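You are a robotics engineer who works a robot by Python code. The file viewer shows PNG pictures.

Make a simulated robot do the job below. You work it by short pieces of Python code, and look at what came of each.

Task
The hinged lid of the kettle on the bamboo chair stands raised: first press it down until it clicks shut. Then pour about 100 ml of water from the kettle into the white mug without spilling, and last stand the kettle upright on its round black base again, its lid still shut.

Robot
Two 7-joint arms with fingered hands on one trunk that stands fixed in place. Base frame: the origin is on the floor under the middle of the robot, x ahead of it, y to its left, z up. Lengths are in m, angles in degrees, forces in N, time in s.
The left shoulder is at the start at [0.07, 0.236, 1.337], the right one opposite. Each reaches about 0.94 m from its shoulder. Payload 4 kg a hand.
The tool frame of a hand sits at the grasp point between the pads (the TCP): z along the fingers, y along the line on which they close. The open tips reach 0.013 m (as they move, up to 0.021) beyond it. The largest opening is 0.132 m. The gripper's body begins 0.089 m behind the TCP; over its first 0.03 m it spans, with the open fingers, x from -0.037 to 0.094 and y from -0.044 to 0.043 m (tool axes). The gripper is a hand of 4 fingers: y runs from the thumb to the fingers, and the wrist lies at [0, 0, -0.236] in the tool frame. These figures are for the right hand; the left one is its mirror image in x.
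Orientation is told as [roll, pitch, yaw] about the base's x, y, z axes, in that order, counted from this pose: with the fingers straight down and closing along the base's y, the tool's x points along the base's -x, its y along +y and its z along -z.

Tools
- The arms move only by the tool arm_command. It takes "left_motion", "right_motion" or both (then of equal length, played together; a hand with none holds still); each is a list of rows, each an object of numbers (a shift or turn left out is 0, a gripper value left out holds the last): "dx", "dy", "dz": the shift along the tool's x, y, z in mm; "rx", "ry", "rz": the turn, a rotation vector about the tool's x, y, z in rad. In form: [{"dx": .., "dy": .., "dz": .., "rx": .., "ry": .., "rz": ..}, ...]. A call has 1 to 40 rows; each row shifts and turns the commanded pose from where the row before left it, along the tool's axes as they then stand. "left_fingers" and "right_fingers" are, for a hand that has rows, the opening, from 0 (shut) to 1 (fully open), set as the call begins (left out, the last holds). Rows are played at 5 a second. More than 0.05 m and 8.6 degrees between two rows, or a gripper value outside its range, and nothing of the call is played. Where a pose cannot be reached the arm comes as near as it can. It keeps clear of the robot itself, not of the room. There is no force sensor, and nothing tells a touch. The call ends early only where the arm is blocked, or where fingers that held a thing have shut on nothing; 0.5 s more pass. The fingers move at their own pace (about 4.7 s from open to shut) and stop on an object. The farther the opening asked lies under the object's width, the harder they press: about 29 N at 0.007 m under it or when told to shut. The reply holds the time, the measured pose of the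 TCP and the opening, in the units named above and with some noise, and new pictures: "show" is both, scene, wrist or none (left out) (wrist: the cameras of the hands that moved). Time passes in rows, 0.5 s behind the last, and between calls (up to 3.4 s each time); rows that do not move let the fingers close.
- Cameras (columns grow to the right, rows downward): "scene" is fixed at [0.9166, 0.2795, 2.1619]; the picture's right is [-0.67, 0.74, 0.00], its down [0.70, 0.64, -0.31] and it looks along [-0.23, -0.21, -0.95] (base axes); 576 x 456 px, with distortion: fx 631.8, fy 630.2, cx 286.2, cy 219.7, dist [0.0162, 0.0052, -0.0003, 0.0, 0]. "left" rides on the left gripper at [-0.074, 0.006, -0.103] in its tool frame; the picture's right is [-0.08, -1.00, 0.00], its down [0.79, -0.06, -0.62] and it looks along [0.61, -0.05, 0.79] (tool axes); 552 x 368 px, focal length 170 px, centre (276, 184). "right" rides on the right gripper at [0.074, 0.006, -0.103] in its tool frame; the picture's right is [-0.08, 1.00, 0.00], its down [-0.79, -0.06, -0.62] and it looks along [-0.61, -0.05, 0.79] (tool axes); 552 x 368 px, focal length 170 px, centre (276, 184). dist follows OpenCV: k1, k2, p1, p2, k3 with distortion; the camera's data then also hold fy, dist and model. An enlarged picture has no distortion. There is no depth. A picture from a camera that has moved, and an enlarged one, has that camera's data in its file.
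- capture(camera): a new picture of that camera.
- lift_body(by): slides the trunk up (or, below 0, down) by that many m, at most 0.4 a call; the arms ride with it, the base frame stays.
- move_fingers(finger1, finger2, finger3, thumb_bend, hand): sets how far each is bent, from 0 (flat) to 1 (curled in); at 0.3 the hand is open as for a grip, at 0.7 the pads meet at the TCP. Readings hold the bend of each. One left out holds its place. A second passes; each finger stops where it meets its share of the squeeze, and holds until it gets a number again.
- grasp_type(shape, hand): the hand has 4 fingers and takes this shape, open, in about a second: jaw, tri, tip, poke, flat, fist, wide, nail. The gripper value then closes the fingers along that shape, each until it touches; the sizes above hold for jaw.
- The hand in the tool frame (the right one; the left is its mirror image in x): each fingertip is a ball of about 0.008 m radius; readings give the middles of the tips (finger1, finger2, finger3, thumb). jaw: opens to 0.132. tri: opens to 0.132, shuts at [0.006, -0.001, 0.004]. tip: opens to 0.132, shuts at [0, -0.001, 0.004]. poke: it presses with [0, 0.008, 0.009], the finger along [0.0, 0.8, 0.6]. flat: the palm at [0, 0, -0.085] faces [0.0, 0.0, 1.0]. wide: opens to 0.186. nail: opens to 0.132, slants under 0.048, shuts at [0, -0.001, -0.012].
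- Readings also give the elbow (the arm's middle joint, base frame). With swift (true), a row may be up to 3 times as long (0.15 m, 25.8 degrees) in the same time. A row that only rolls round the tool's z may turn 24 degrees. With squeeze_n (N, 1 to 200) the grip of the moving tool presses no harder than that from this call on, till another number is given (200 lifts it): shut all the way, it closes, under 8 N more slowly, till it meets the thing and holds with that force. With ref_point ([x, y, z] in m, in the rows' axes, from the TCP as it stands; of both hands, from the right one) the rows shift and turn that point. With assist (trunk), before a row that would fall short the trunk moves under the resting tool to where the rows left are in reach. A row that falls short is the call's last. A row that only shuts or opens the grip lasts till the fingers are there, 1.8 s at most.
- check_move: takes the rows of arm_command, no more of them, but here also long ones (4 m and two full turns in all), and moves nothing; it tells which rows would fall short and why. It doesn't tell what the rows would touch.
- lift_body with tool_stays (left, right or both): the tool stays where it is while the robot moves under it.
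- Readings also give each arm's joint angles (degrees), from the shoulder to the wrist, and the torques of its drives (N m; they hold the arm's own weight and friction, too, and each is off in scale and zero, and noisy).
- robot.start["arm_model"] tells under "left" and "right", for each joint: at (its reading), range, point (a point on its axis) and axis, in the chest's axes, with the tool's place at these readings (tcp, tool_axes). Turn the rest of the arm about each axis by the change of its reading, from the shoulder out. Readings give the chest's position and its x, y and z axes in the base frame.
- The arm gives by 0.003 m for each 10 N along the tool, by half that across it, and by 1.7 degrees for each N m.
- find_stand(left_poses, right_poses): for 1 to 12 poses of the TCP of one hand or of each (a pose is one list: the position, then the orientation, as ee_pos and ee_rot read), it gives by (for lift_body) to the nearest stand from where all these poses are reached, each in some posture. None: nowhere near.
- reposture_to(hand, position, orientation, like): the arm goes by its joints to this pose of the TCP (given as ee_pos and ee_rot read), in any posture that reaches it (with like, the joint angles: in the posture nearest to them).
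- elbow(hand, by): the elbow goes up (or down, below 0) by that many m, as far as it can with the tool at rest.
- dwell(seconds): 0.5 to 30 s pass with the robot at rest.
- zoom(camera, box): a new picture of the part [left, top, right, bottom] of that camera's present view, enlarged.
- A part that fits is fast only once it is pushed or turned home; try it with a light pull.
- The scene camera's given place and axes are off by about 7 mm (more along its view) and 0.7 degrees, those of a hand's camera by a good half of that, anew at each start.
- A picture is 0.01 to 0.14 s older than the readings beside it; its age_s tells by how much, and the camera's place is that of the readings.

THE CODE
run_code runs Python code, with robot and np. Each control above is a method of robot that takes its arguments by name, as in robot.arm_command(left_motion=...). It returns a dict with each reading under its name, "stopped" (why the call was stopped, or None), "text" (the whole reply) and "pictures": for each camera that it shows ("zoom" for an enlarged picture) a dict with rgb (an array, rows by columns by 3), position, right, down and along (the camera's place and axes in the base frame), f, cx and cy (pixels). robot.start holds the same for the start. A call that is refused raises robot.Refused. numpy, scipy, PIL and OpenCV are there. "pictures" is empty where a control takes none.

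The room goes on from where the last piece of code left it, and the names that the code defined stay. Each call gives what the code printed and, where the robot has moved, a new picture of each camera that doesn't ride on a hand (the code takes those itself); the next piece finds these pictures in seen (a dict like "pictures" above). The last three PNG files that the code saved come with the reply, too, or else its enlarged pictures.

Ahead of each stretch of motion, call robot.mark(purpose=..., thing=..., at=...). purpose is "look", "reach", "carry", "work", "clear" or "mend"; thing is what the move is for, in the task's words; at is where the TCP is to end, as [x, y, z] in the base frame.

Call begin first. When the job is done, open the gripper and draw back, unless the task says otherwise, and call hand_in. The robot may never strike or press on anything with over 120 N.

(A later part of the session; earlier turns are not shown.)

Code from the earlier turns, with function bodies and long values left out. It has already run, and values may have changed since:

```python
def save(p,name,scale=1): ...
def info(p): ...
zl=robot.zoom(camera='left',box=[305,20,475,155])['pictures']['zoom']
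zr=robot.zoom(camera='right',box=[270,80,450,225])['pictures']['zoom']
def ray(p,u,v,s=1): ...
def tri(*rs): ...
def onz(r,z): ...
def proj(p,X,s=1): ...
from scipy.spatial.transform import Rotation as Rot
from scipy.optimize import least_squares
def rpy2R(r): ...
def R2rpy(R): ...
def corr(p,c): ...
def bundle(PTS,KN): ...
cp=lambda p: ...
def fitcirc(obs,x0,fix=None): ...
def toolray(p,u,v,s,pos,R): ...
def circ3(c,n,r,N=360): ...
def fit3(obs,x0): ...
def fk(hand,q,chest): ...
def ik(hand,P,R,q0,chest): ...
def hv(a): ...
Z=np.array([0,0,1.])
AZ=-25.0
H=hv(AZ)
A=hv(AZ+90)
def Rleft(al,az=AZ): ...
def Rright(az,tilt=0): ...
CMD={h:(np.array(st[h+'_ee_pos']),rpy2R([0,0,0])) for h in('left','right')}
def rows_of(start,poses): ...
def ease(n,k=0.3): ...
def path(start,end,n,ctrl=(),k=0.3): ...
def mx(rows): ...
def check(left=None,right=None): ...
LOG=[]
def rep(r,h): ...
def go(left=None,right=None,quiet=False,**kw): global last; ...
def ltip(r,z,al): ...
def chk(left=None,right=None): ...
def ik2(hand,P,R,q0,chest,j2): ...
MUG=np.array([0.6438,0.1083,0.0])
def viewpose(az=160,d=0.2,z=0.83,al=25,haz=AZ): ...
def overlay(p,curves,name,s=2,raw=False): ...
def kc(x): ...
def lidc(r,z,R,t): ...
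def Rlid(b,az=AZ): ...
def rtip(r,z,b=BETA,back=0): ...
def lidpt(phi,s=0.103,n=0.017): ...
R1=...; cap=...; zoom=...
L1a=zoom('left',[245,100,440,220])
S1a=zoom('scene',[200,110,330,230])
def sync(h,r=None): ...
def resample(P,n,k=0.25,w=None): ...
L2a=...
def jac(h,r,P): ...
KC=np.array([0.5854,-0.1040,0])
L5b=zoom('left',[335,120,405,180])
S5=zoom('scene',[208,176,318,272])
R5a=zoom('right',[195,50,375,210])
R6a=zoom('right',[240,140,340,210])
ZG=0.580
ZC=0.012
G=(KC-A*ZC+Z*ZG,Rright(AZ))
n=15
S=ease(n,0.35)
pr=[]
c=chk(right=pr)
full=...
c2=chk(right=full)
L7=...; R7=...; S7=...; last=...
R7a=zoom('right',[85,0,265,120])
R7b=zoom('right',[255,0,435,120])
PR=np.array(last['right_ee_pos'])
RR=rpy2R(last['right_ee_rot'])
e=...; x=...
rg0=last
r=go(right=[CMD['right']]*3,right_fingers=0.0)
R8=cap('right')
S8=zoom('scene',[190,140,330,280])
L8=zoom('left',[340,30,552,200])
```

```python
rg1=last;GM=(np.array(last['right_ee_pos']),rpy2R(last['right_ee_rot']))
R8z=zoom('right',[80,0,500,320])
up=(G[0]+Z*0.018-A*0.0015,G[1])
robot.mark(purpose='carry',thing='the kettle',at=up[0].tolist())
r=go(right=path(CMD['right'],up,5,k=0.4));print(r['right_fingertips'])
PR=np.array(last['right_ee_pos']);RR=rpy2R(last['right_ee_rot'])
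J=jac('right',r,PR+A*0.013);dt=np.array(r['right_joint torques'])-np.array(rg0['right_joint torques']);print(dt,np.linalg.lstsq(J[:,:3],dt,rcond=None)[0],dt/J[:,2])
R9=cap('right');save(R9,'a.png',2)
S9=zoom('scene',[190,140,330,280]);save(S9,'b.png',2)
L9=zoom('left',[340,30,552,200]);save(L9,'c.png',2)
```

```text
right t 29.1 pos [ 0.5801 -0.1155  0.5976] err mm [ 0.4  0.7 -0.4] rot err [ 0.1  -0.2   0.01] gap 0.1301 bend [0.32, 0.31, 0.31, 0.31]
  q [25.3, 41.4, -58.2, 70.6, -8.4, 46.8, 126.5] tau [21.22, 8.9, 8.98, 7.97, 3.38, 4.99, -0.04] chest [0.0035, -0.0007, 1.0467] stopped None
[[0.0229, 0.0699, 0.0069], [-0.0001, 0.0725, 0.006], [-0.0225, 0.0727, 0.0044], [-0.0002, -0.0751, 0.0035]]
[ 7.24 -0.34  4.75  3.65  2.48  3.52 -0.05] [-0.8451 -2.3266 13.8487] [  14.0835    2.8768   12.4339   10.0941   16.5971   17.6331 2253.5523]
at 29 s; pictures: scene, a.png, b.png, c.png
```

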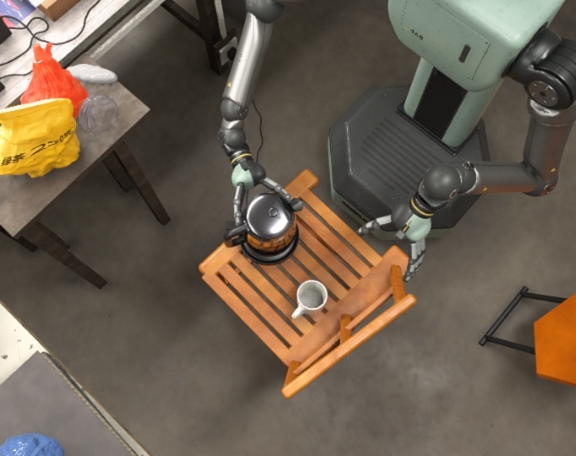

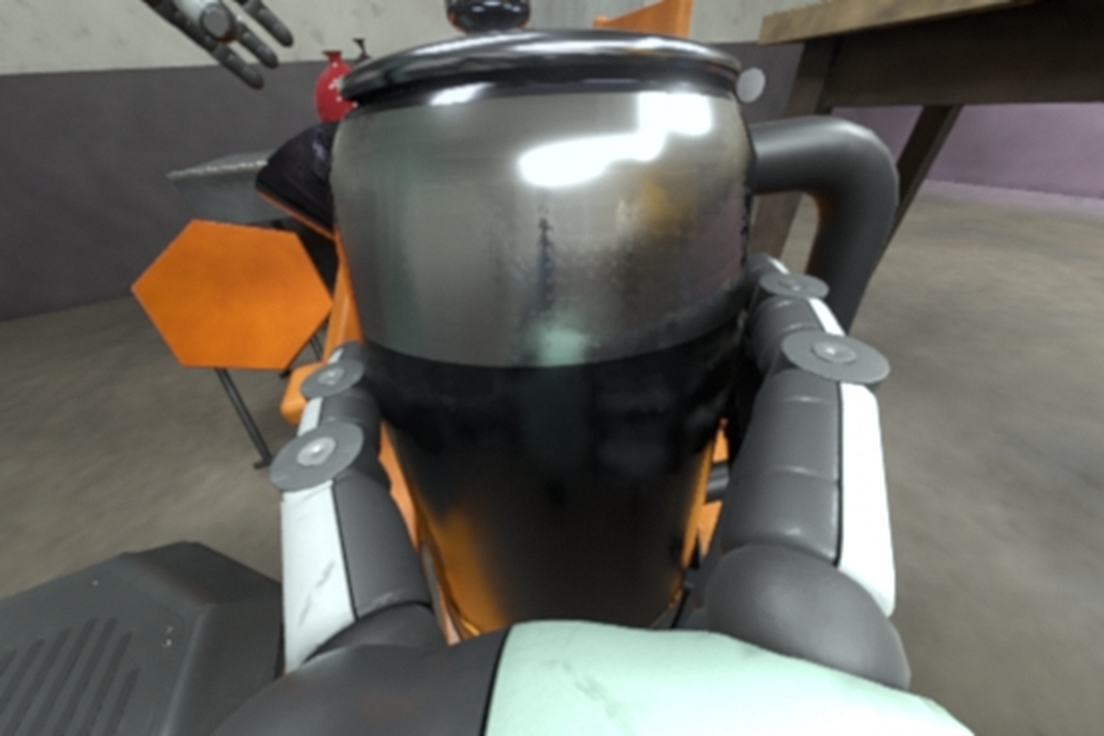

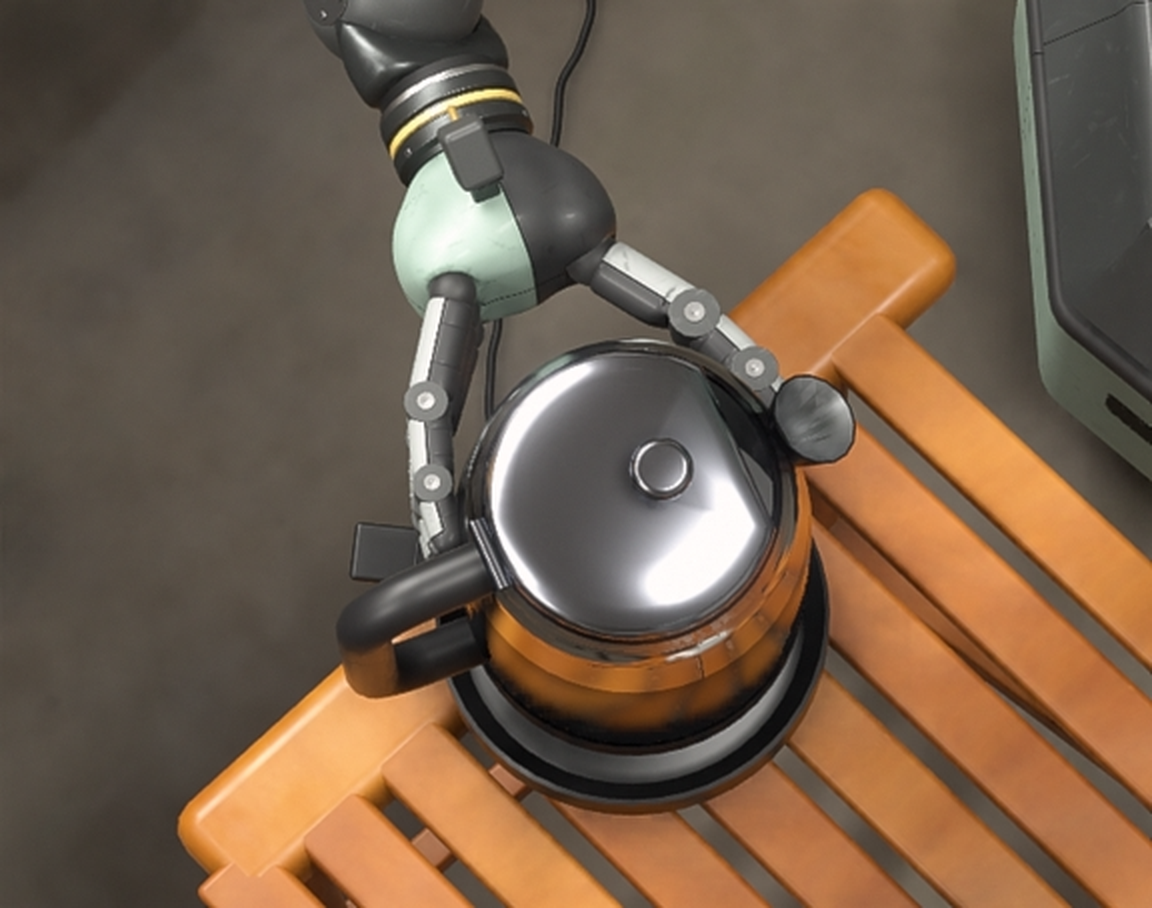

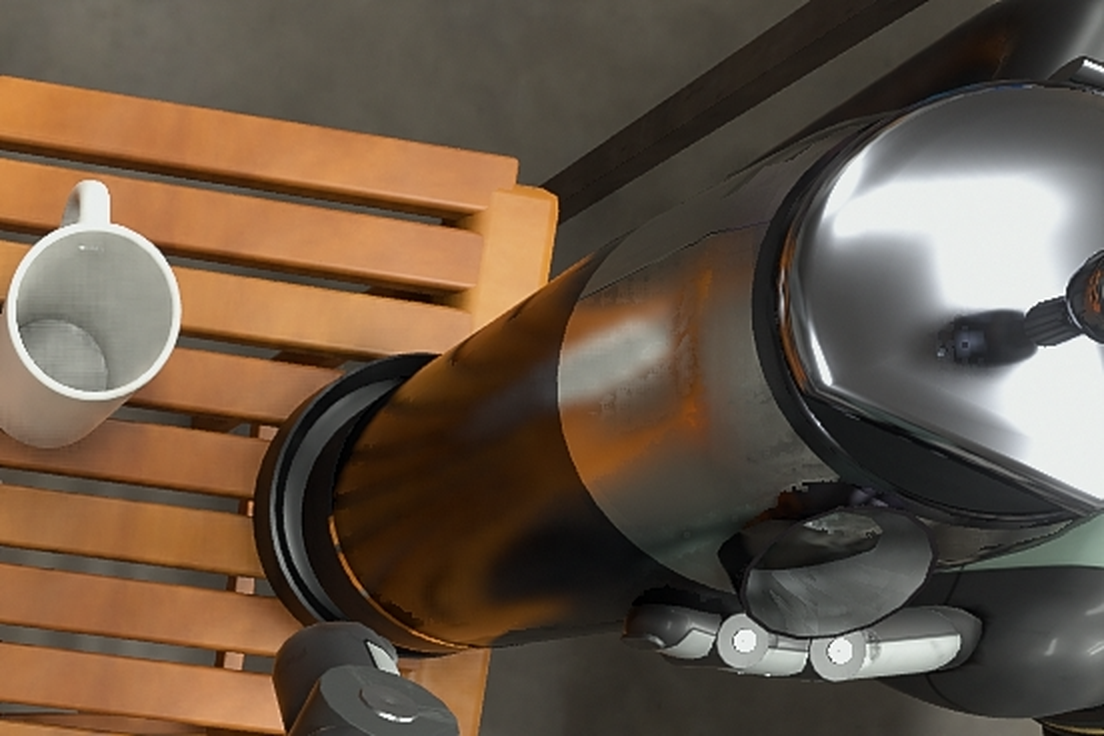

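```python
S9k=zoom('scene',[208,176,318,272]);save(S9k,'a.png',2)
L9k=zoom('left',[345,95,445,190]);save(L9k,'b.png',2)
# kettle frame: (H, A, z) at rest. Feature points from rest views
KF={}
KF['knob']=kc(tri(ray(cp(L5b),668,412,2),ray(cp(S5),648,272,2),ray(cp(R5a),430,118,2))[0])
KF['spout']=kc(tri(ray(cp(S5),876,228,2),ray(cp(R5a),224,254,2),ray(cp(L7),838,602,2),ray(cp(L1a),654,453,2))[0])
KF['hingeN']=kc(tri(ray(cp(S5),382,357,2),ray(cp(R5a),720,222,2),ray(cp(R7b),903,40,2))[0])
KF['hingeF']=kc(tri(ray(cp(S5),418,452,2),ray(cp(R5a),707,138,2),ray(cp(L5b),697,130,2))[0])
KF['sw']=kc(tri(ray(cp(R6a),868,427,2),ray(cp(zr),268,343,2),ray(cp(S5),280,505,2))[0])
KF['hbot']=kc(tri(ray(cp(S5),243,640,2),ray(cp(R5a),775,455,2),ray(cp(zl),580,128,2))[0])
for k in KF:print(k,KF[k])
BK=np.stack([H,A,Z],1)
def kworld(x,P): # x: shift(3, HAz) and rotvec about the point on the axis at z=.58
    o=np.array([0,0,0.58]);return KC+((np.atleast_2d(P)-o)@Rot.from_rotvec(x[3:]).as_matrix().T+o+x[:3])@BK.T
def kfit(obs,x0=np.zeros(6)):
    def res(x):
        return np.concatenate([np.cross(kworld(x,KF[n])[0]-o,d)*1000 for n,p,u,v in obs for o,d in [ray(cp(p),u,v,2)]])
    s=least_squares(res,x0);return s.x,np.abs(s.fun).max()
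x,e=kfit([('knob',S9,661,467),('spout',S9,814,419),('spout',L9,839,570),('hingeN',S9,478,521),('hingeF',S9,505,591),('hingeN',R9,751,85),('sw',S9,380,551)])
print(x[:3],np.degrees(x[3:]),e)
```

```text
knob [-0.0129 -0.0006  0.692 ]
spout [-0.0773 -0.0005  0.655 ]
hingeN [ 0.0596 -0.0139  0.6658]
hingeF [0.0585 0.013  0.6668]
sw [ 0.094  -0.0541  0.4573]
hbot [ 0.1181 -0.0023  0.5095]
[-0.0004  0.0061  0.0066] [-8.5566  1.5759  1.6724] 2.215298989562131
at 29 s; pictures: a.png, b.png
```

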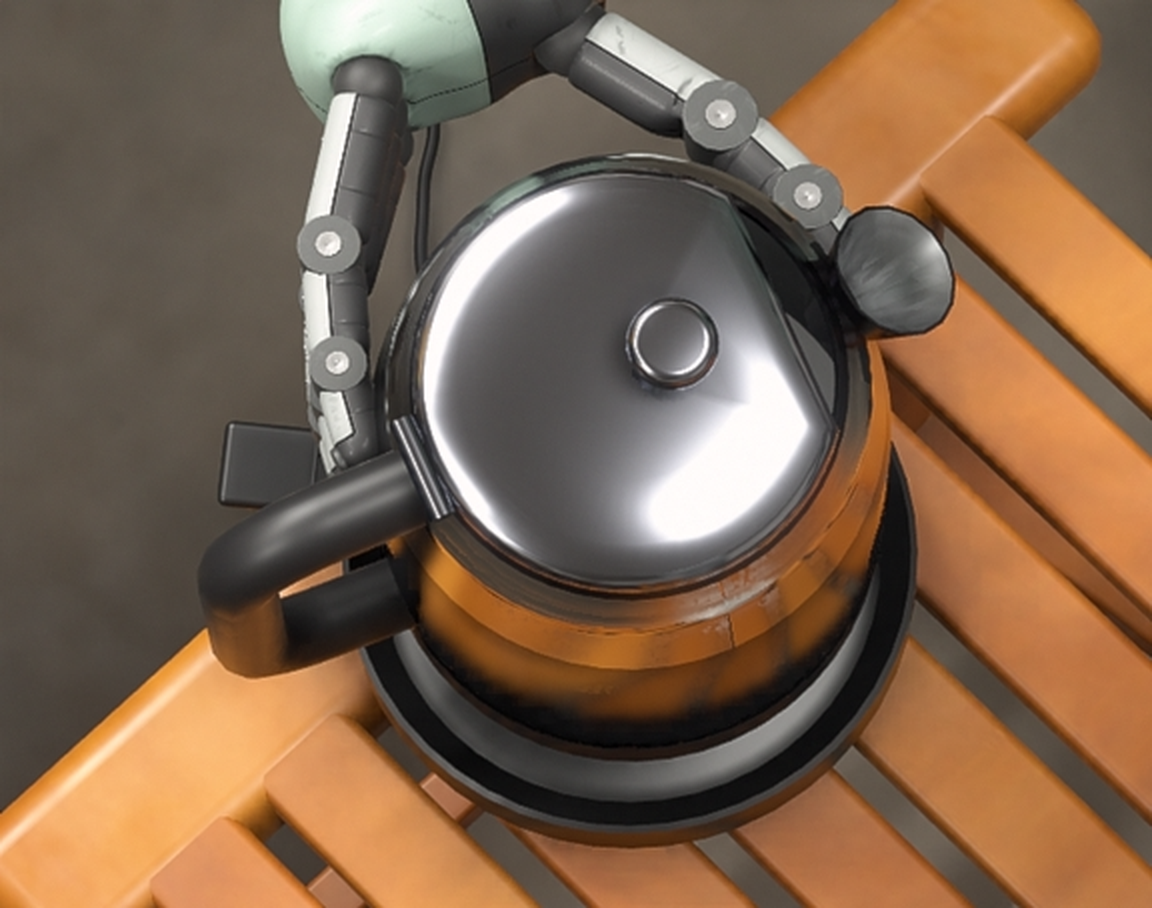

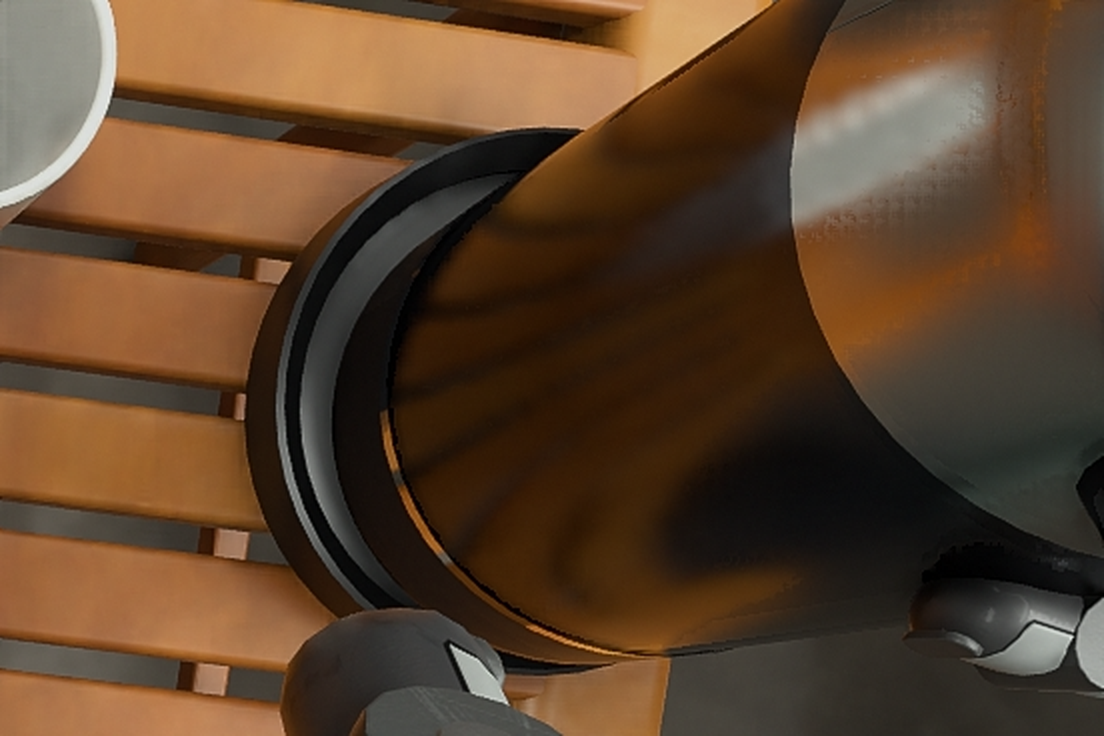

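```python
print('base floor',fitcirc([(L9k,[(300,420),(328,290),(400,207),(500,172),(320,530),(372,603)]),(S9k,[(640,795),(520,773),(440,720),(393,640),(760,760),(840,690),(880,590)]),(R6a,[(420,574),(300,548),(220,495),(540,555),(640,497)])],[0.585,-0.104,0.44,0.076]))
print('base rim top',fitcirc([(L9k,[(283,420),(315,275),(390,182),(300,530),(360,606)]),(S9k,[(640,828),(750,805),(840,745),(895,660),(913,560),(520,810),(420,745),(370,665)]),(R6a,[(420,610),(250,562),(130,450),(74,300),(560,587),(680,510),(793,300)])],[0.585,-0.104,0.445,0.085]))
print('foot bottom rest',fitcirc([(L7,[(291,500),(300,450),(325,410),(297,560),(325,610)]),(R6a,[(420,561),(300,540),(540,540),(650,470)]),(S5,[(640,790),(520,770),(760,752)])],[0.585,-0.104,0.44,0.07]))
print('foot top rest',fitcirc([(L7,[(326,490),(335,440),(360,398),(335,550),(375,605)]),(R6a,[(420,527),(300,505),(200,445),(540,506),(650,440)]),(S5,[(640,765),(520,745),(430,680),(760,725),(850,630)])],[0.585,-0.104,0.46,0.07]))
x9,e=kfit([('knob',S9k,672,341),('spout',S9k,894,272),('spout',L9,839,570),('hingeN',S9k,402,419),('hingeF',S9k,442,514),('hingeN',R9,751,85),('sw',S9k,264,464),('hingeF',L9,1078,68),('hbot',S9k,248,635)])
print(x9[:3],np.degrees(x9[3:]),e)
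def kring(x,z,r): t=np.linspace(0,2*np.pi,150);return kworld(x,np.stack([r*np.cos(t),r*np.sin(t),z+0*t],1))
# handle outline in its own plane, from the side views at rest
def onplane(r,p0,n): o,d=r;return o+d*((p0-o)@n)/(d@n)
for nm,p,pts in [('outer',R7,[(810,62),(860,54),(910,51),(950,63),(975,95),(979,135),(965,190),(925,262)]),('inner',R7,[(805,156),(850,152),(868,162),(869,190),(845,262),(815,335),(785,405),(768,432),(735,448)]),
   ('outer5',R5a,[(740,193),(840,182),(890,200),(909,250),(890,305),(850,385),(810,455),(770,485),(690,501)]),('inner5',R5a,[(725,272),(810,266),(830,275),(800,345),(770,420),(752,443),(695,459)])]:
    print(nm,[tuple(kc(onplane(ray(cp(p),u,v,2),KC-A*0.001,A))[[0,2]].round(4).tolist()) for u,v in pts])
```

```text
base floor (array([ 0.584 , -0.1063,  0.4349,  0.0748]), np.float64(1.66))
base rim top (array([ 0.5846, -0.1058,  0.4421,  0.085 ]), np.float64(1.16))
foot bottom rest (array([ 0.5832, -0.1052,  0.4399,  0.0736]), np.float64(1.64))
foot top rest (array([ 0.5848, -0.106 ,  0.4721,  0.0731]), np.float64(0.62))
[-0.0002  0.007   0.007 ] [-7.8833  1.4873  1.136 ] 1.3016544591686885
outer [(0.0725, 0.6576), (0.0844, 0.6582), (0.0966, 0.658), (0.1081, 0.655), (0.1189, 0.6479), (0.1261, 0.6386), (0.1316, 0.6243), (0.133, 0.6016)]
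inner [(0.0791, 0.6368), (0.0917, 0.6369), (0.0981, 0.634), (0.1022, 0.6263), (0.1052, 0.6036), (0.107, 0.5735), (0.1087, 0.5344), (0.1067, 0.5156), (0.0933, 0.504)]
outer5 [(0.0673, 0.6628), (0.0934, 0.6639), (0.1096, 0.6562), (0.1235, 0.6358), (0.1282, 0.6102), (0.1323, 0.5625), (0.1348, 0.5046), (0.1245, 0.4746), (0.0872, 0.4611)]
inner5 [(0.0697, 0.6321), (0.0954, 0.632), (0.103, 0.6272), (0.1045, 0.5913), (0.1076, 0.5394), (0.1047, 0.52), (0.0817, 0.5081)]
at 29 s; pictures: none, as the robot has not moved
```

```python
SIL=[(R7,[(810,62),(860,54),(910,51),(950,63),(975,95),(979,135),(965,190),(925,262),(805,156),(850,152),(868,162),(869,190),(845,262),(815,335),(785,405),(768,432),(735,448),(735,486),(765,480)]),
(R5a,[(740,193),(840,182),(890,200),(909,250),(890,305),(850,385),(810,455),(770,485),(690,501),(725,272),(810,266),(830,275),(800,345),(770,420),(752,443),(695,459)]),
(R6a,[(815,101),(900,83),(960,58),(990,10),(790,205),(900,190),(1000,157),(1065,112),(1100,50)]),
(zl,[(460,212),(510,160),(560,110),(600,93),(680,88),(770,84),(805,100),(814,135),(795,190),(740,255),(507,225),(550,183),(578,161),(650,162),(720,166),(700,200),(670,233)]),
(S5,[(382,394),(300,423),(230,457),(190,495),(179,530),(190,590),(203,650),(230,676),(270,680),(340,663),(405,645),(400,471),(330,497),(275,522),(262,545),(268,590),(280,606),(330,592),(380,577)]),
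(L2a,[(428,185),(520,135),(610,90),(670,65),(712,85),(718,125),(680,205),(595,205),(622,155),(570,178),(530,195)])]
RS=[ray(cp(p),u,v,2) for p,pts in SIL for u,v in pts];ID=[i for i,(p,pts) in enumerate(SIL) for _ in pts]
RO=np.array([kc(o) for o,d in RS]);RD=np.array([BK.T@d for o,d in RS])
def hline(x):
    P=np.array([[0.055,x[0]],[x[1],x[2]],[x[3],x[4]],[0.06,x[5]]]);u=np.diff(P,axis=0);u/=np.linalg.norm(u,axis=1)[:,None]
    t=np.linspace(0,1,25)[:,None];seg=lambda a,b:a*(1-t)+b*t;bz=lambda a,b,c:a*(1-t)**2+2*b*t*(1-t)+c*t**2
    a1,b1,a2,b2=P[1]-u[0]*x[6],P[1]+u[1]*x[6],P[2]-u[1]*x[7],P[2]+u[2]*x[7];m=(b1+a2)/2
    L=np.vstack([seg(P[0],a1),bz(a1,P[1],b1),seg(b1,m),seg(m,a2),bz(a2,P[2],b2),seg(b2,P[3])])
    return np.stack([L[:,0],x[8]+0*L[:,0],L[:,1]],1)
def hres(x):
    Sx=np.array([1,x[9]/x[10],1]);L=hline(x)*Sx;off=x[11:].reshape(-1,3);O=(RO+off[ID])*Sx;D=RD*Sx;D/=np.linalg.norm(D,axis=1)[:,None]
    d=np.linalg.norm(np.cross(L[None]-O[:,None],D[:,None]),axis=2).min(1)
    return np.r_[(d-x[9])/0.0005,x[11:]/0.0012]
s=least_squares(hres,np.r_[0.648,0.113,0.647,0.119,0.505,0.485,0.02,0.015,-0.001,0.0105,0.0105,np.zeros(18)],x_scale=0.001,loss='soft_l1')
HX=s.x;print(HX[:11],np.std(s.fun));print(HX[11:].reshape(-1,3))
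HL=hline(HX);print(HL[::8][:,[0,2]])
overlay(L9k,[kring(x9,0.471,0.073),kring(x9,0.438,0.073),kring(np.zeros(6),0.444,0.085)],'a.png')
overlay(S9k,[kring(x9,0.471,0.073),kring(x9,0.438,0.073),kring(np.zeros(6),0.444,0.085),kring(x9,0.614,0.0696),kworld(x9,HL)],'b.png')
```

```text
[ 0.6451  0.1132  0.6516  0.1207  0.4994  0.4813  0.0349  0.0246 -0.0024
  0.0106  0.0104] 1.0234476964855599
[[-0.0007  0.0006  0.0002]
 [ 0.0003  0.0008 -0.0035]
 [ 0.0005  0.0003  0.0001]
 [-0.0003 -0.0006  0.0003]
 [ 0.0002 -0.0014  0.0005]
 [-0.     -0.      0.0001]]
[[0.055  0.6451]
 [0.0629 0.646 ]
 [0.0707 0.6469]
 [0.0786 0.6477]
 [0.096  0.6467]
 [0.109  0.6375]
 [0.1147 0.6196]
 [0.1155 0.6052]
 [0.1163 0.5897]
 [0.117  0.5742]
 [0.1177 0.5607]
 [0.1184 0.5452]
 [0.1192 0.5298]
 [0.1192 0.5163]
 [0.1145 0.5038]
 [0.1043 0.4952]
 [0.0925 0.491 ]
 [0.0801 0.4873]
 [0.0677 0.4836]]
at 29 s; pictures: a.png, b.png
```

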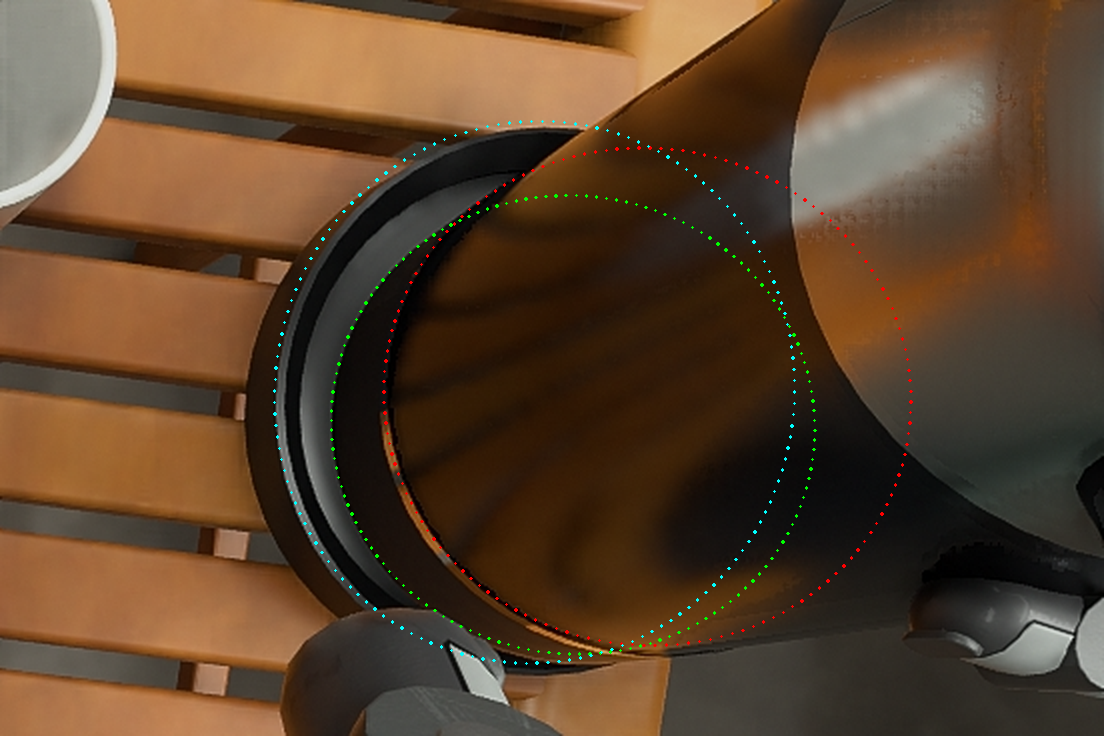

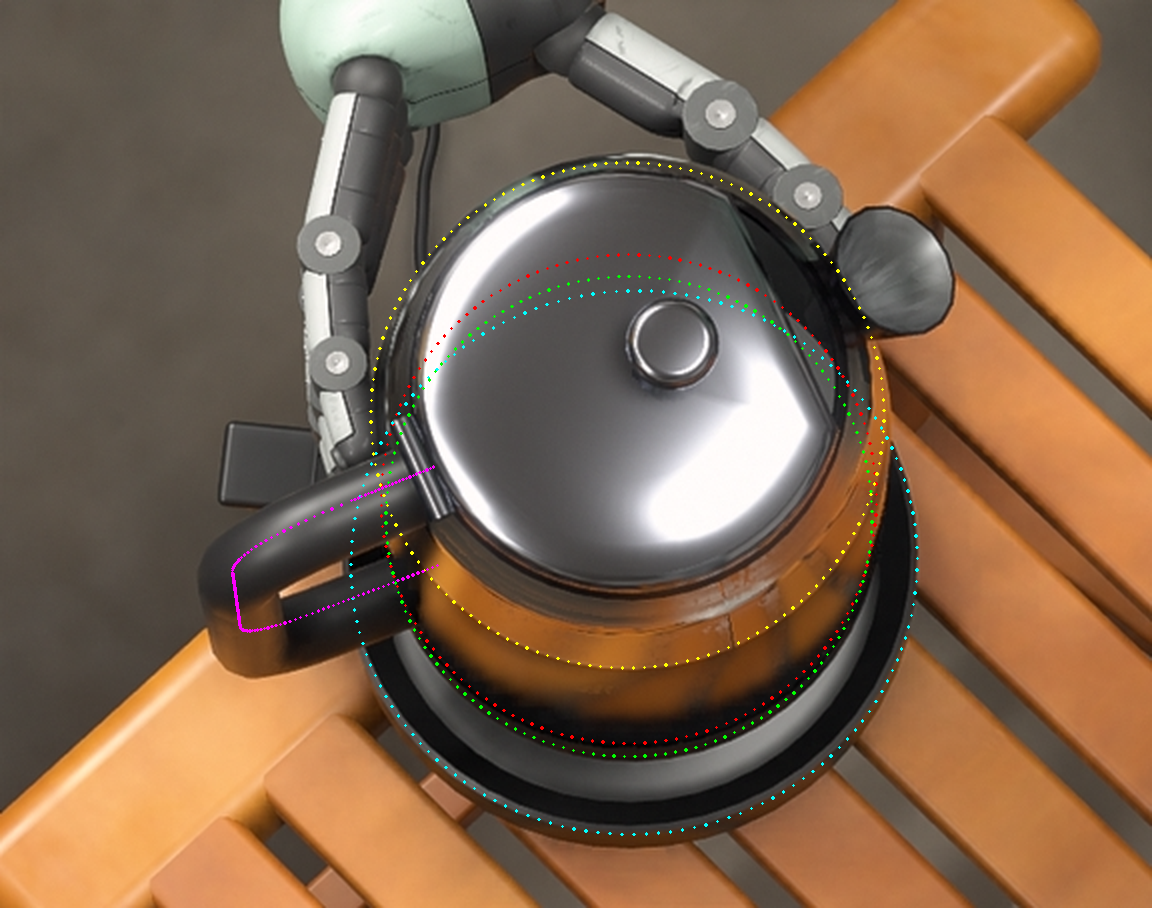

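```python
def tt(r,obs):
    x,e=tri(*[ray(cp(p),u,v,2) for p,u,v in obs]);return (rpy2R(r['right_ee_rot']).T@(x-np.array(r['right_ee_pos']))).round(4),e
print('wide')
for o in ([(S7,395,409),(R7,935,379)],[(S7,369,487),(R7,928,306)],[(S7,709,303),(R7,250,486),(L7,777,682)],[(S7,788,327),(R7,218,424),(L7,693,714)]):print(tt(rg0,o))
print('jaw')
for o in ([(S1a,342,467),(R1,840,353)],[(S1a,336,573),(R1,803,287)],[(S1a,694,296),(R1,321,451)],[(S1a,762,368),(R1,329,381)]):print(tt(LOG[0],o))
PR=np.array(LOG[0]['right_ee_pos']);RR=rpy2R(LOG[0]['right_ee_rot'])
sc=lambda p,X:((X-cp(p)['position'])@cp(p)['along'])/p['f']/2
print('mm per px',sc(S1a,PR+RR@[0.023,0.058,-0.05])*1000)
# reach study
CH=np.array(last['chest position'])
def Rhook(az,roll=76,pitch=0):
    return Rot.from_rotvec(-hv(az)*np.radians(pitch)).as_matrix()@Rright(az,-roll)
for az in (-25,-35,-47,-52):
  for pitch in (0,12):
    P=KC+hv(az)*0.109+hv(az+90)*0.03+Z*0.56
    q,e=ik('right',P,Rhook(az,81,pitch),np.array([20,30,-20,55,-50,40,150.]),CH);print(az,pitch,q.round(0),round(e,2))
```

```text
wide
(array([ 0.0321,  0.0698, -0.06  ]), [0.0004, 0.0004])
(array([ 0.0309,  0.0915, -0.0339]), [0.0005, 0.0005])
(array([ 0.0108, -0.0677, -0.0599]), [0.0008, 0.0007, 0.0014])
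(array([ 0.0099, -0.0934, -0.0379]), [0.0007, 0.0005, 0.0012])
jaw
(array([ 0.033 ,  0.0591, -0.0512]), [0.0004, 0.0004])
(array([ 0.0309,  0.0711, -0.0188]), [0.0009, 0.0009])
(array([ 0.0088, -0.0564, -0.048 ]), [0.0006, 0.0006])
(array([ 0.0075, -0.0705, -0.017 ]), [0.0012, 0.0012])
mm per px 0.2852062505962882
-25 0 [ 48.  14. -51.  10. -47.  60. 172.] 23.82
-25 12 [ 52.  15. -54.  10. -52.  51. 172.] 7.98
-35 0 [ 45.  15. -45.  10. -44.  60. 172.] 4.61
-35 12 [ 35.  19. -19.  33. -57.  24. 166.] 0.0
-47 0 [ 24.  16.  -6.  39. -51.  31. 161.] 0.0
-47 12 [ 17.  16.  -1.  57. -49.   9. 170.] 0.0
-52 0 [ 17.  13.   1.  48. -48.  25. 162.] 0.0
-52 12 [ 12.  13.   3.  64. -45.   6. 171.] 0.0
at 29 s; pictures: none, as the robot has not moved
```

```python
def fjoints(b,x,thumb=False):
    bs=[0,0.3,0.7,1.0]
    a=np.radians([np.interp(b,bs,v) for v in ([48.5,31.3,4,-10],[41,20.3,-22,-50],[28,8,-43,-80])])
    P=[np.array([0.034,-0.092])]
    for L,t in zip((0.048,0.034,0.024),a):P.append(P[-1]+L*np.array([np.sin(t),np.cos(t)]))
    P=np.array(P);return np.stack([x+0*P[:,0],-P[:,0] if thumb else P[:,0],P[:,1]],1)
for b in (0,0.3,0.4,0.5,0.6,0.7):print(b,fjoints(b,0)[1:,1:].round(4).tolist())
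def fpts(J): return np.vstack([np.linspace(J[i],J[i+1],14) for i in range(3)])
HLk=HL.copy();HLk[:,1]=0
def hook_R(roll,pitch):  # tool axes in kettle (H,A,Z) coordinates
    return BK.T@Rhook(AZ,roll,pitch)
def clear(P,R,b):
    out=[]
    for i,(x,th,rad) in enumerate(((0.023,0,0.0085),(0,0,0.0085),(-0.023,0,0.0085),(0,1,0.0095))):
        X=fpts(fjoints(b[i],x,th))@R.T+P
        dh=np.linalg.norm(X[:,None]-HLk[None],axis=2).min()-rad-0.0105
        db=(np.hypot(X[:,0],X[:,1])-np.interp(X[:,2],[0.44,0.47,0.614,0.648,0.666],[0.073,0.073,0.0696,0.0637,0.058])).min()-rad
        out+= [dh,db]
    return np.array(out)*1000
def cross(P,R,b,x,th=0):
    X=fpts(fjoints(b,x,th))@R.T+P;return np.array([np.interp(0,X[:,1],X[:,k]) for k in (0,2)])
for pitch in (0,6):
 for zp in (-0.034,-0.042):
  for bt,bf in ((0.32,0.62),(0.36,0.58)):
    def res(v):
        R=hook_R(v[2],pitch);P=np.array([v[0],-zp,v[1]]);t=cross(P,R,bt,0,1);f=cross(P,R,bf,0)
        return [(t[0]-0.0935)*1e3,(t[1]-0.6255)*1e3,(f[0]-np.interp(f[1],[0.53,0.62],[0.1192,0.1147]))*1e3]
    v=least_squares(res,[0.11,0.56,76]).x;R=hook_R(v[2],pitch);P=np.array([v[0],-zp,v[1]])
    print(pitch,zp,bt,bf,v,'fork',cross(P,R,bf,0),'final',clear(P,R,[bf,0,bf,bt]).round(1))
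    print('      insert',np.min([clear(P-R[:,2]*d,R,[bf-0.06,0,bf,0.47]) for d in np.linspace(0,0.07,15)],0).round(1))
```

```text
0 [[0.0699, -0.0602], [0.0923, -0.0345], [0.1035, -0.0133]]
0.3 [[0.0589, -0.051], [0.0707, -0.0191], [0.0741, 0.0047]]
0.4 [[0.0539, -0.0483], [0.0596, -0.0148], [0.0576, 0.0091]]
0.5 [[0.0486, -0.0463], [0.048, -0.0123], [0.0408, 0.0106]]
0.6 [[0.043, -0.0449], [0.0363, -0.0115], [0.0242, 0.0092]]
0.7 [[0.0373, -0.0441], [0.0246, -0.0126], [0.0082, 0.005]]
0 -0.034 0.32 0.62 [ 0.1094  0.5642 75.5031] fork [0.1192 0.5261] final [ 3.4 61.2  7.7 48.5  3.5 16.5 -0.5 16.4]
      insert [ 1.6 59.5  7.7 48.5  3.5 12.5 -2.5 17.4]
0 -0.034 0.36 0.58 [ 0.1085  0.5677 75.4163] fork [0.1192 0.5267] final [ 3.4 61.3  5.4 47.9  3.6 16.6 -0.5 16.4]
      insert [ 2.4 60.3  5.4 47.9  3.6 13.3 -1.8 17.1]
0 -0.042 0.32 0.62 [ 0.1088  0.5667 75.4011] fork [0.1192 0.5268] final [ 3.4 61.2  1.5 46.2  3.6 16.5 -0.6 16.4]
      insert [ 1.4 59.1  1.5 46.2  3.6 12.  -1.9 17.2]
0 -0.042 0.36 0.58 [ 0.1081  0.5696 75.3168] fork [0.1192 0.5274] final [ 3.4 61.3 -0.3 45.7  3.6 16.6 -0.5 16.4]
      insert [ 2.3 60.  -0.3 45.7  3.6 13.  -1.3 16.9]
6 -0.034 0.32 0.62 [ 0.1093  0.5624 75.0568] fork [0.1192 0.5287] final [ 3.4 61.2 11.  50.7  3.6 16.5 -0.5 16.3]
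      insert [ 1.9 59.7 11.  50.7  3.6 12.6 -2.2 17.2]
6 -0.034 0.36 0.58 [ 0.1085  0.5653 75.0908] fork [0.1192 0.5284] final [ 3.4 61.4  9.  49.9  3.6 16.6 -0.5 16.3]
      insert [ 2.6 60.5  9.  49.9  3.6 13.4 -1.6 17. ]
6 -0.042 0.32 0.62 [ 0.1087  0.5641 74.9541] fork [0.1192 0.5294] final [ 3.5 61.3  4.8 48.   3.5 16.5 -0.5 16.3]
      insert [ 1.5 59.2  4.8 48.   3.5 12.2 -1.6 17. ]
6 -0.042 0.36 0.58 [ 0.1081  0.5664 74.9907] fork [0.1192 0.5291] final [ 3.5 61.4  3.3 47.4  3.5 16.6 -0.5 16.3]
      insert [ 2.3 60.2  3.3 47.4  3.5 13.1 -1.1 16.8]
at 29 s; pictures: none, as the robot has not moved
```

```python
sync('right');P0,Q0=CMD['right']
Rk=BK@Rot.from_rotvec(x9[3:]).as_matrix()@BK.T;rv=Rot.from_matrix(Rk).as_rotvec()
b0=KC+Z*0.438;b1=kworld(x9,[0,0,0.438])[0];print(kc(b1))
ps=[]
for s_ in ease(8,0.4):
    sh=min(1,s_*1.35)
    b=b1+(b0-b1)*np.array([sh,sh,s_])-Z*0.001*s_
    D=Rot.from_rotvec(-rv*s_).as_matrix();ps.append((b+D@(P0-b1),D@Q0))
print([kc(p) for p,_ in ps]);c=chk(right=ps);print(c)
if 'short' not in c:
    robot.mark(purpose='mend',thing='the kettle',at=ps[-1][0].tolist())
    r=go(right=ps);print(r['right_fingertips'])
    S10=zoom('scene',[208,176,318,272]);save(S10,'a.png',2)
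    L10=zoom('left',[345,95,445,190]);save(L10,'b.png',2)
    R10=cap('right');save(R10,'c.png',2)
```

```text
[-0.0037 -0.0126  0.4464]
[array([ 0.0001, -0.0128,  0.5972]), array([ 0.0002, -0.0133,  0.5961]), array([ 0.0004, -0.0139,  0.5944]), array([ 0.0006, -0.0146,  0.5926]), array([ 0.0007, -0.0153,  0.5906]), array([ 0.0003, -0.0176,  0.5887]), array([-0.0002, -0.02  ,  0.5873]), array([-0.0003, -0.0209,  0.5868])]
every row is in reach
right t 30.9 pos [ 0.5765 -0.1227  0.5878] err mm [0.2 0.1 1. ] rot err [ 0.33 -0.11  0.07] gap 0.1284 bend [0.33, 0.31, 0.31, 0.31]
  q [23.2, 36.0, -56.2, 60.9, -4.8, 58.2, 124.2] tau [18.21, 6.92, 6.08, 6.9, 2.5, 2.91, -0.12] chest [0.003, -0.0007, 1.0467] stopped None
[[0.0234, 0.0699, 0.0068], [-0.0001, 0.0719, 0.0067], [-0.0225, 0.0731, 0.0048], [0.0002, -0.0749, 0.0024]]
at 31 s; pictures: scene, a.png, b.png, c.png
```

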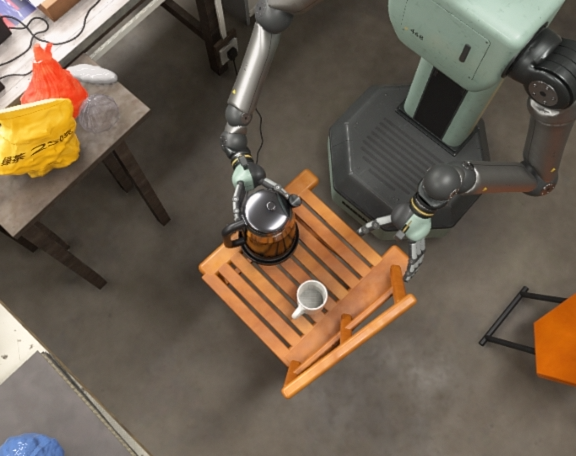

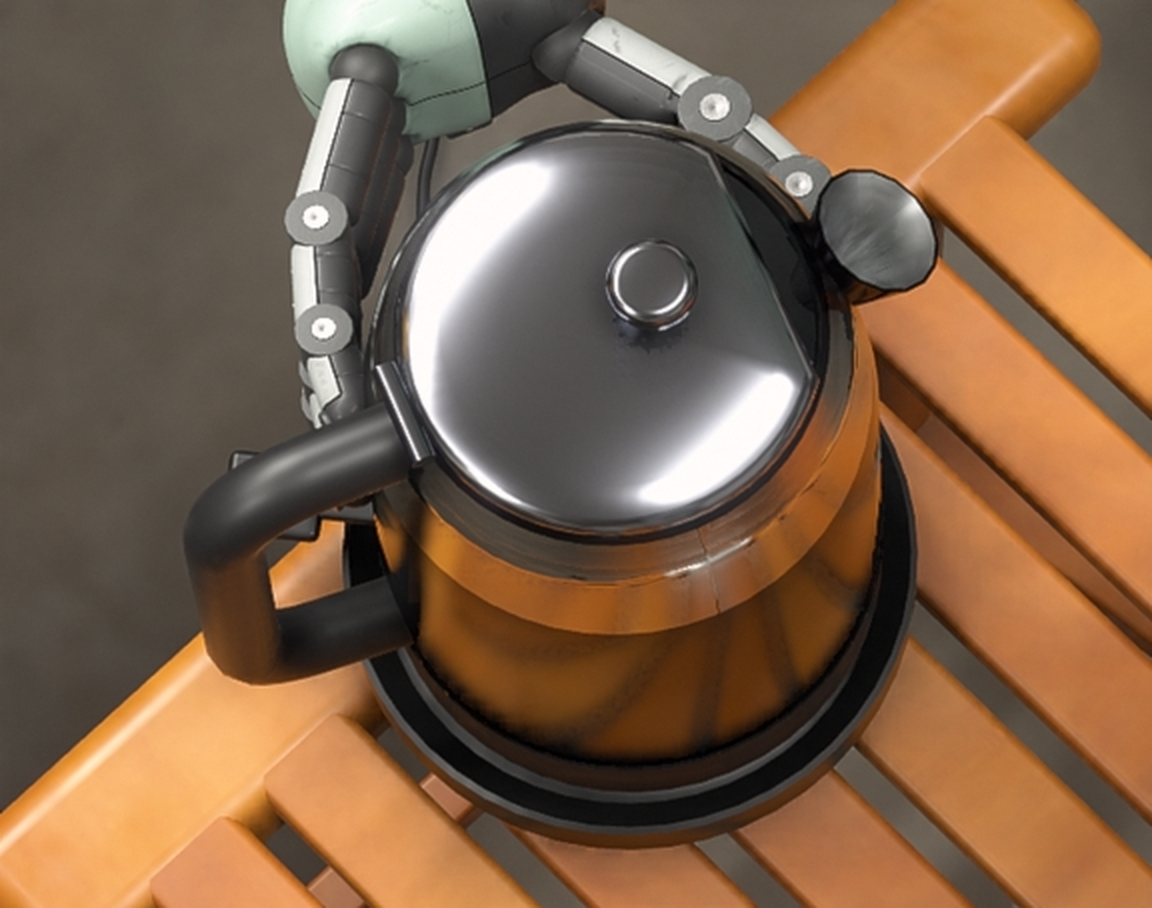

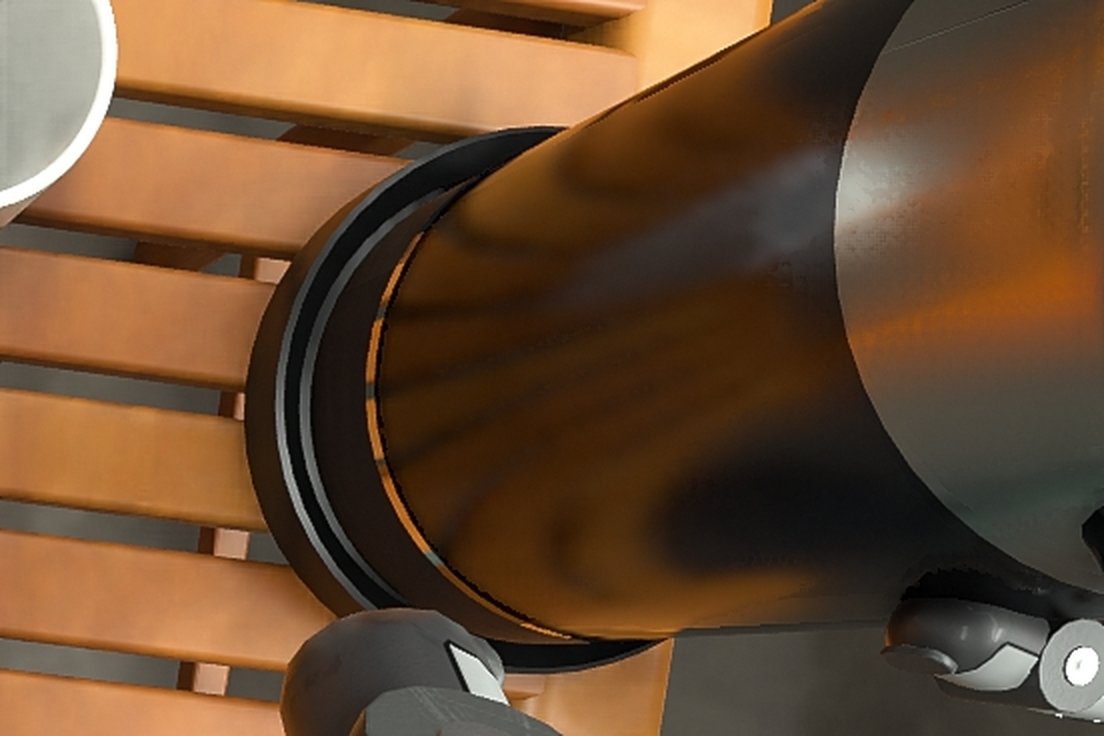

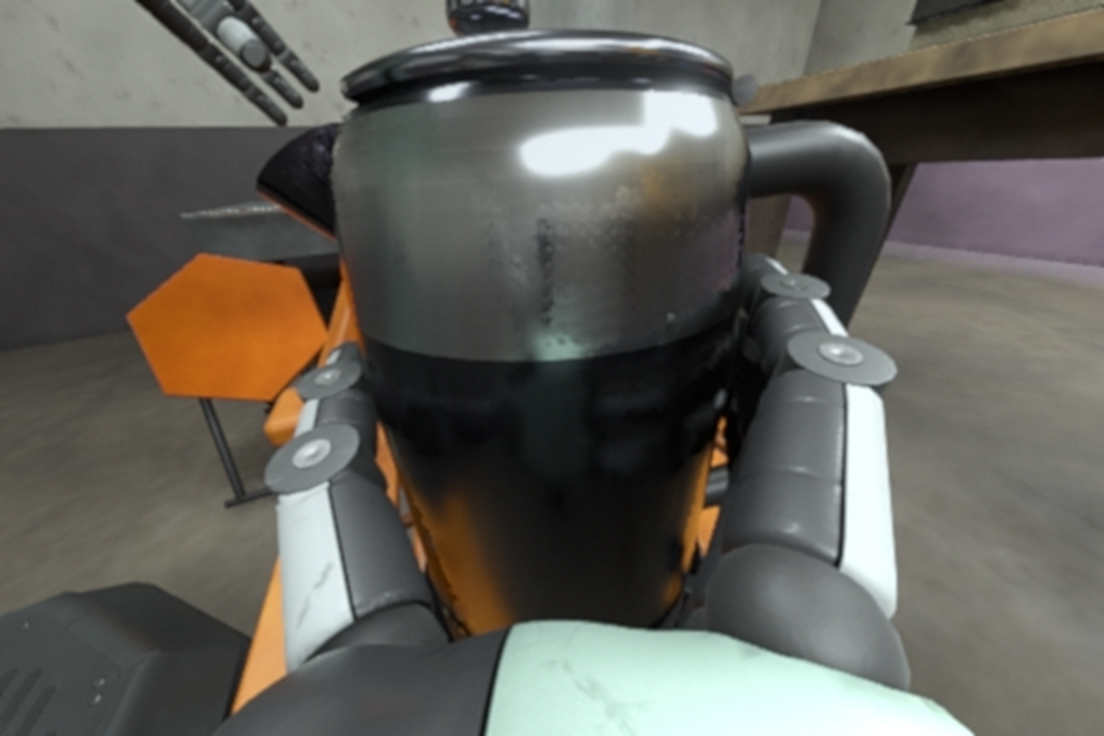

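```python
BC=np.array([0.5850,-0.1050,0])
P1,Q1=CMD['right']
def yawpath(dy,n=7):
    return [(BC+Rot.from_euler('z',dy*s_,degrees=True).apply(P1-BC)-Z*0.0015*s_,Rot.from_euler('z',dy*s_,degrees=True).as_matrix()@Q1) for s_ in ease(n,0.4)]
def hookpose(az,back=0,dz=0,roll=75,pitch=5,c=KC):
    R=Rhook(az,roll,pitch);return (c+hv(az)*0.1087+hv(az+90)*0.038+Z*(0.5648+dz)-R[:,2]*back,R)
for dy in (-15,-23,-27):
    az=AZ+dy;yp=yawpath(dy)
    pre=hookpose(az,back=0.085,dz=-0.003)
    p2=path(yp[-1],pre,13,ctrl=[yp[-1][0]-hv(az+90)*0.1,pre[0]-hv(az+90)*0.06-hv(az)*0.02])
    p3=path(pre,hookpose(az),6)+path(hookpose(az),hookpose(az,dz=0.04,roll=79),4)
    pp=(MUG+hv(-52)*0.14+hv(38)*0.038+Z*0.71,Rright(-52,0))
    print(dy,chk(right=yp+p2+p3+[pp]))
```

```text
-15 every row is in reach
-23 every row is in reach
-27 every row is in reach
at 31 s; pictures: scene
```

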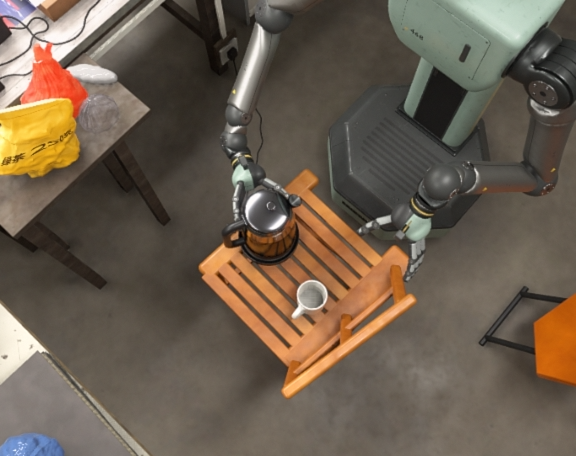

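```python
yp=yawpath(-23)
robot.mark(purpose='mend',thing='the kettle',at=yp[-1][0].tolist())
r=go(right=yp);print(r['right_fingertips'])
S11=zoom('scene',[208,176,318,272]);save(S11,'a.png',2)
L11=zoom('left',[345,95,445,190]);save(L11,'b.png',2)
R11=cap('right');save(R11,'c.png',2)
```

```text
right t 32.5 pos [ 0.5711 -0.1174  0.5882] err mm [1.1 0.5 2.9] rot err [ 0.75  0.04 -0.21] gap 0.1295 bend [0.33, 0.31, 0.31, 0.31]
  q [4.9, 32.6, -43.3, 77.4, 10.1, 37.1, 120.2] tau [10.6, 6.96, 3.97, 8.31, 1.78, 2.64, 0.24] chest [0.0022, -0.0019, 1.0467] stopped None
[[0.0228, 0.069, 0.006], [-0.0001, 0.0719, 0.0067], [-0.0228, 0.0722, 0.0055], [0.0001, -0.076, 0.0029]]
at 33 s; pictures: scene, a.png, b.png, c.png
```

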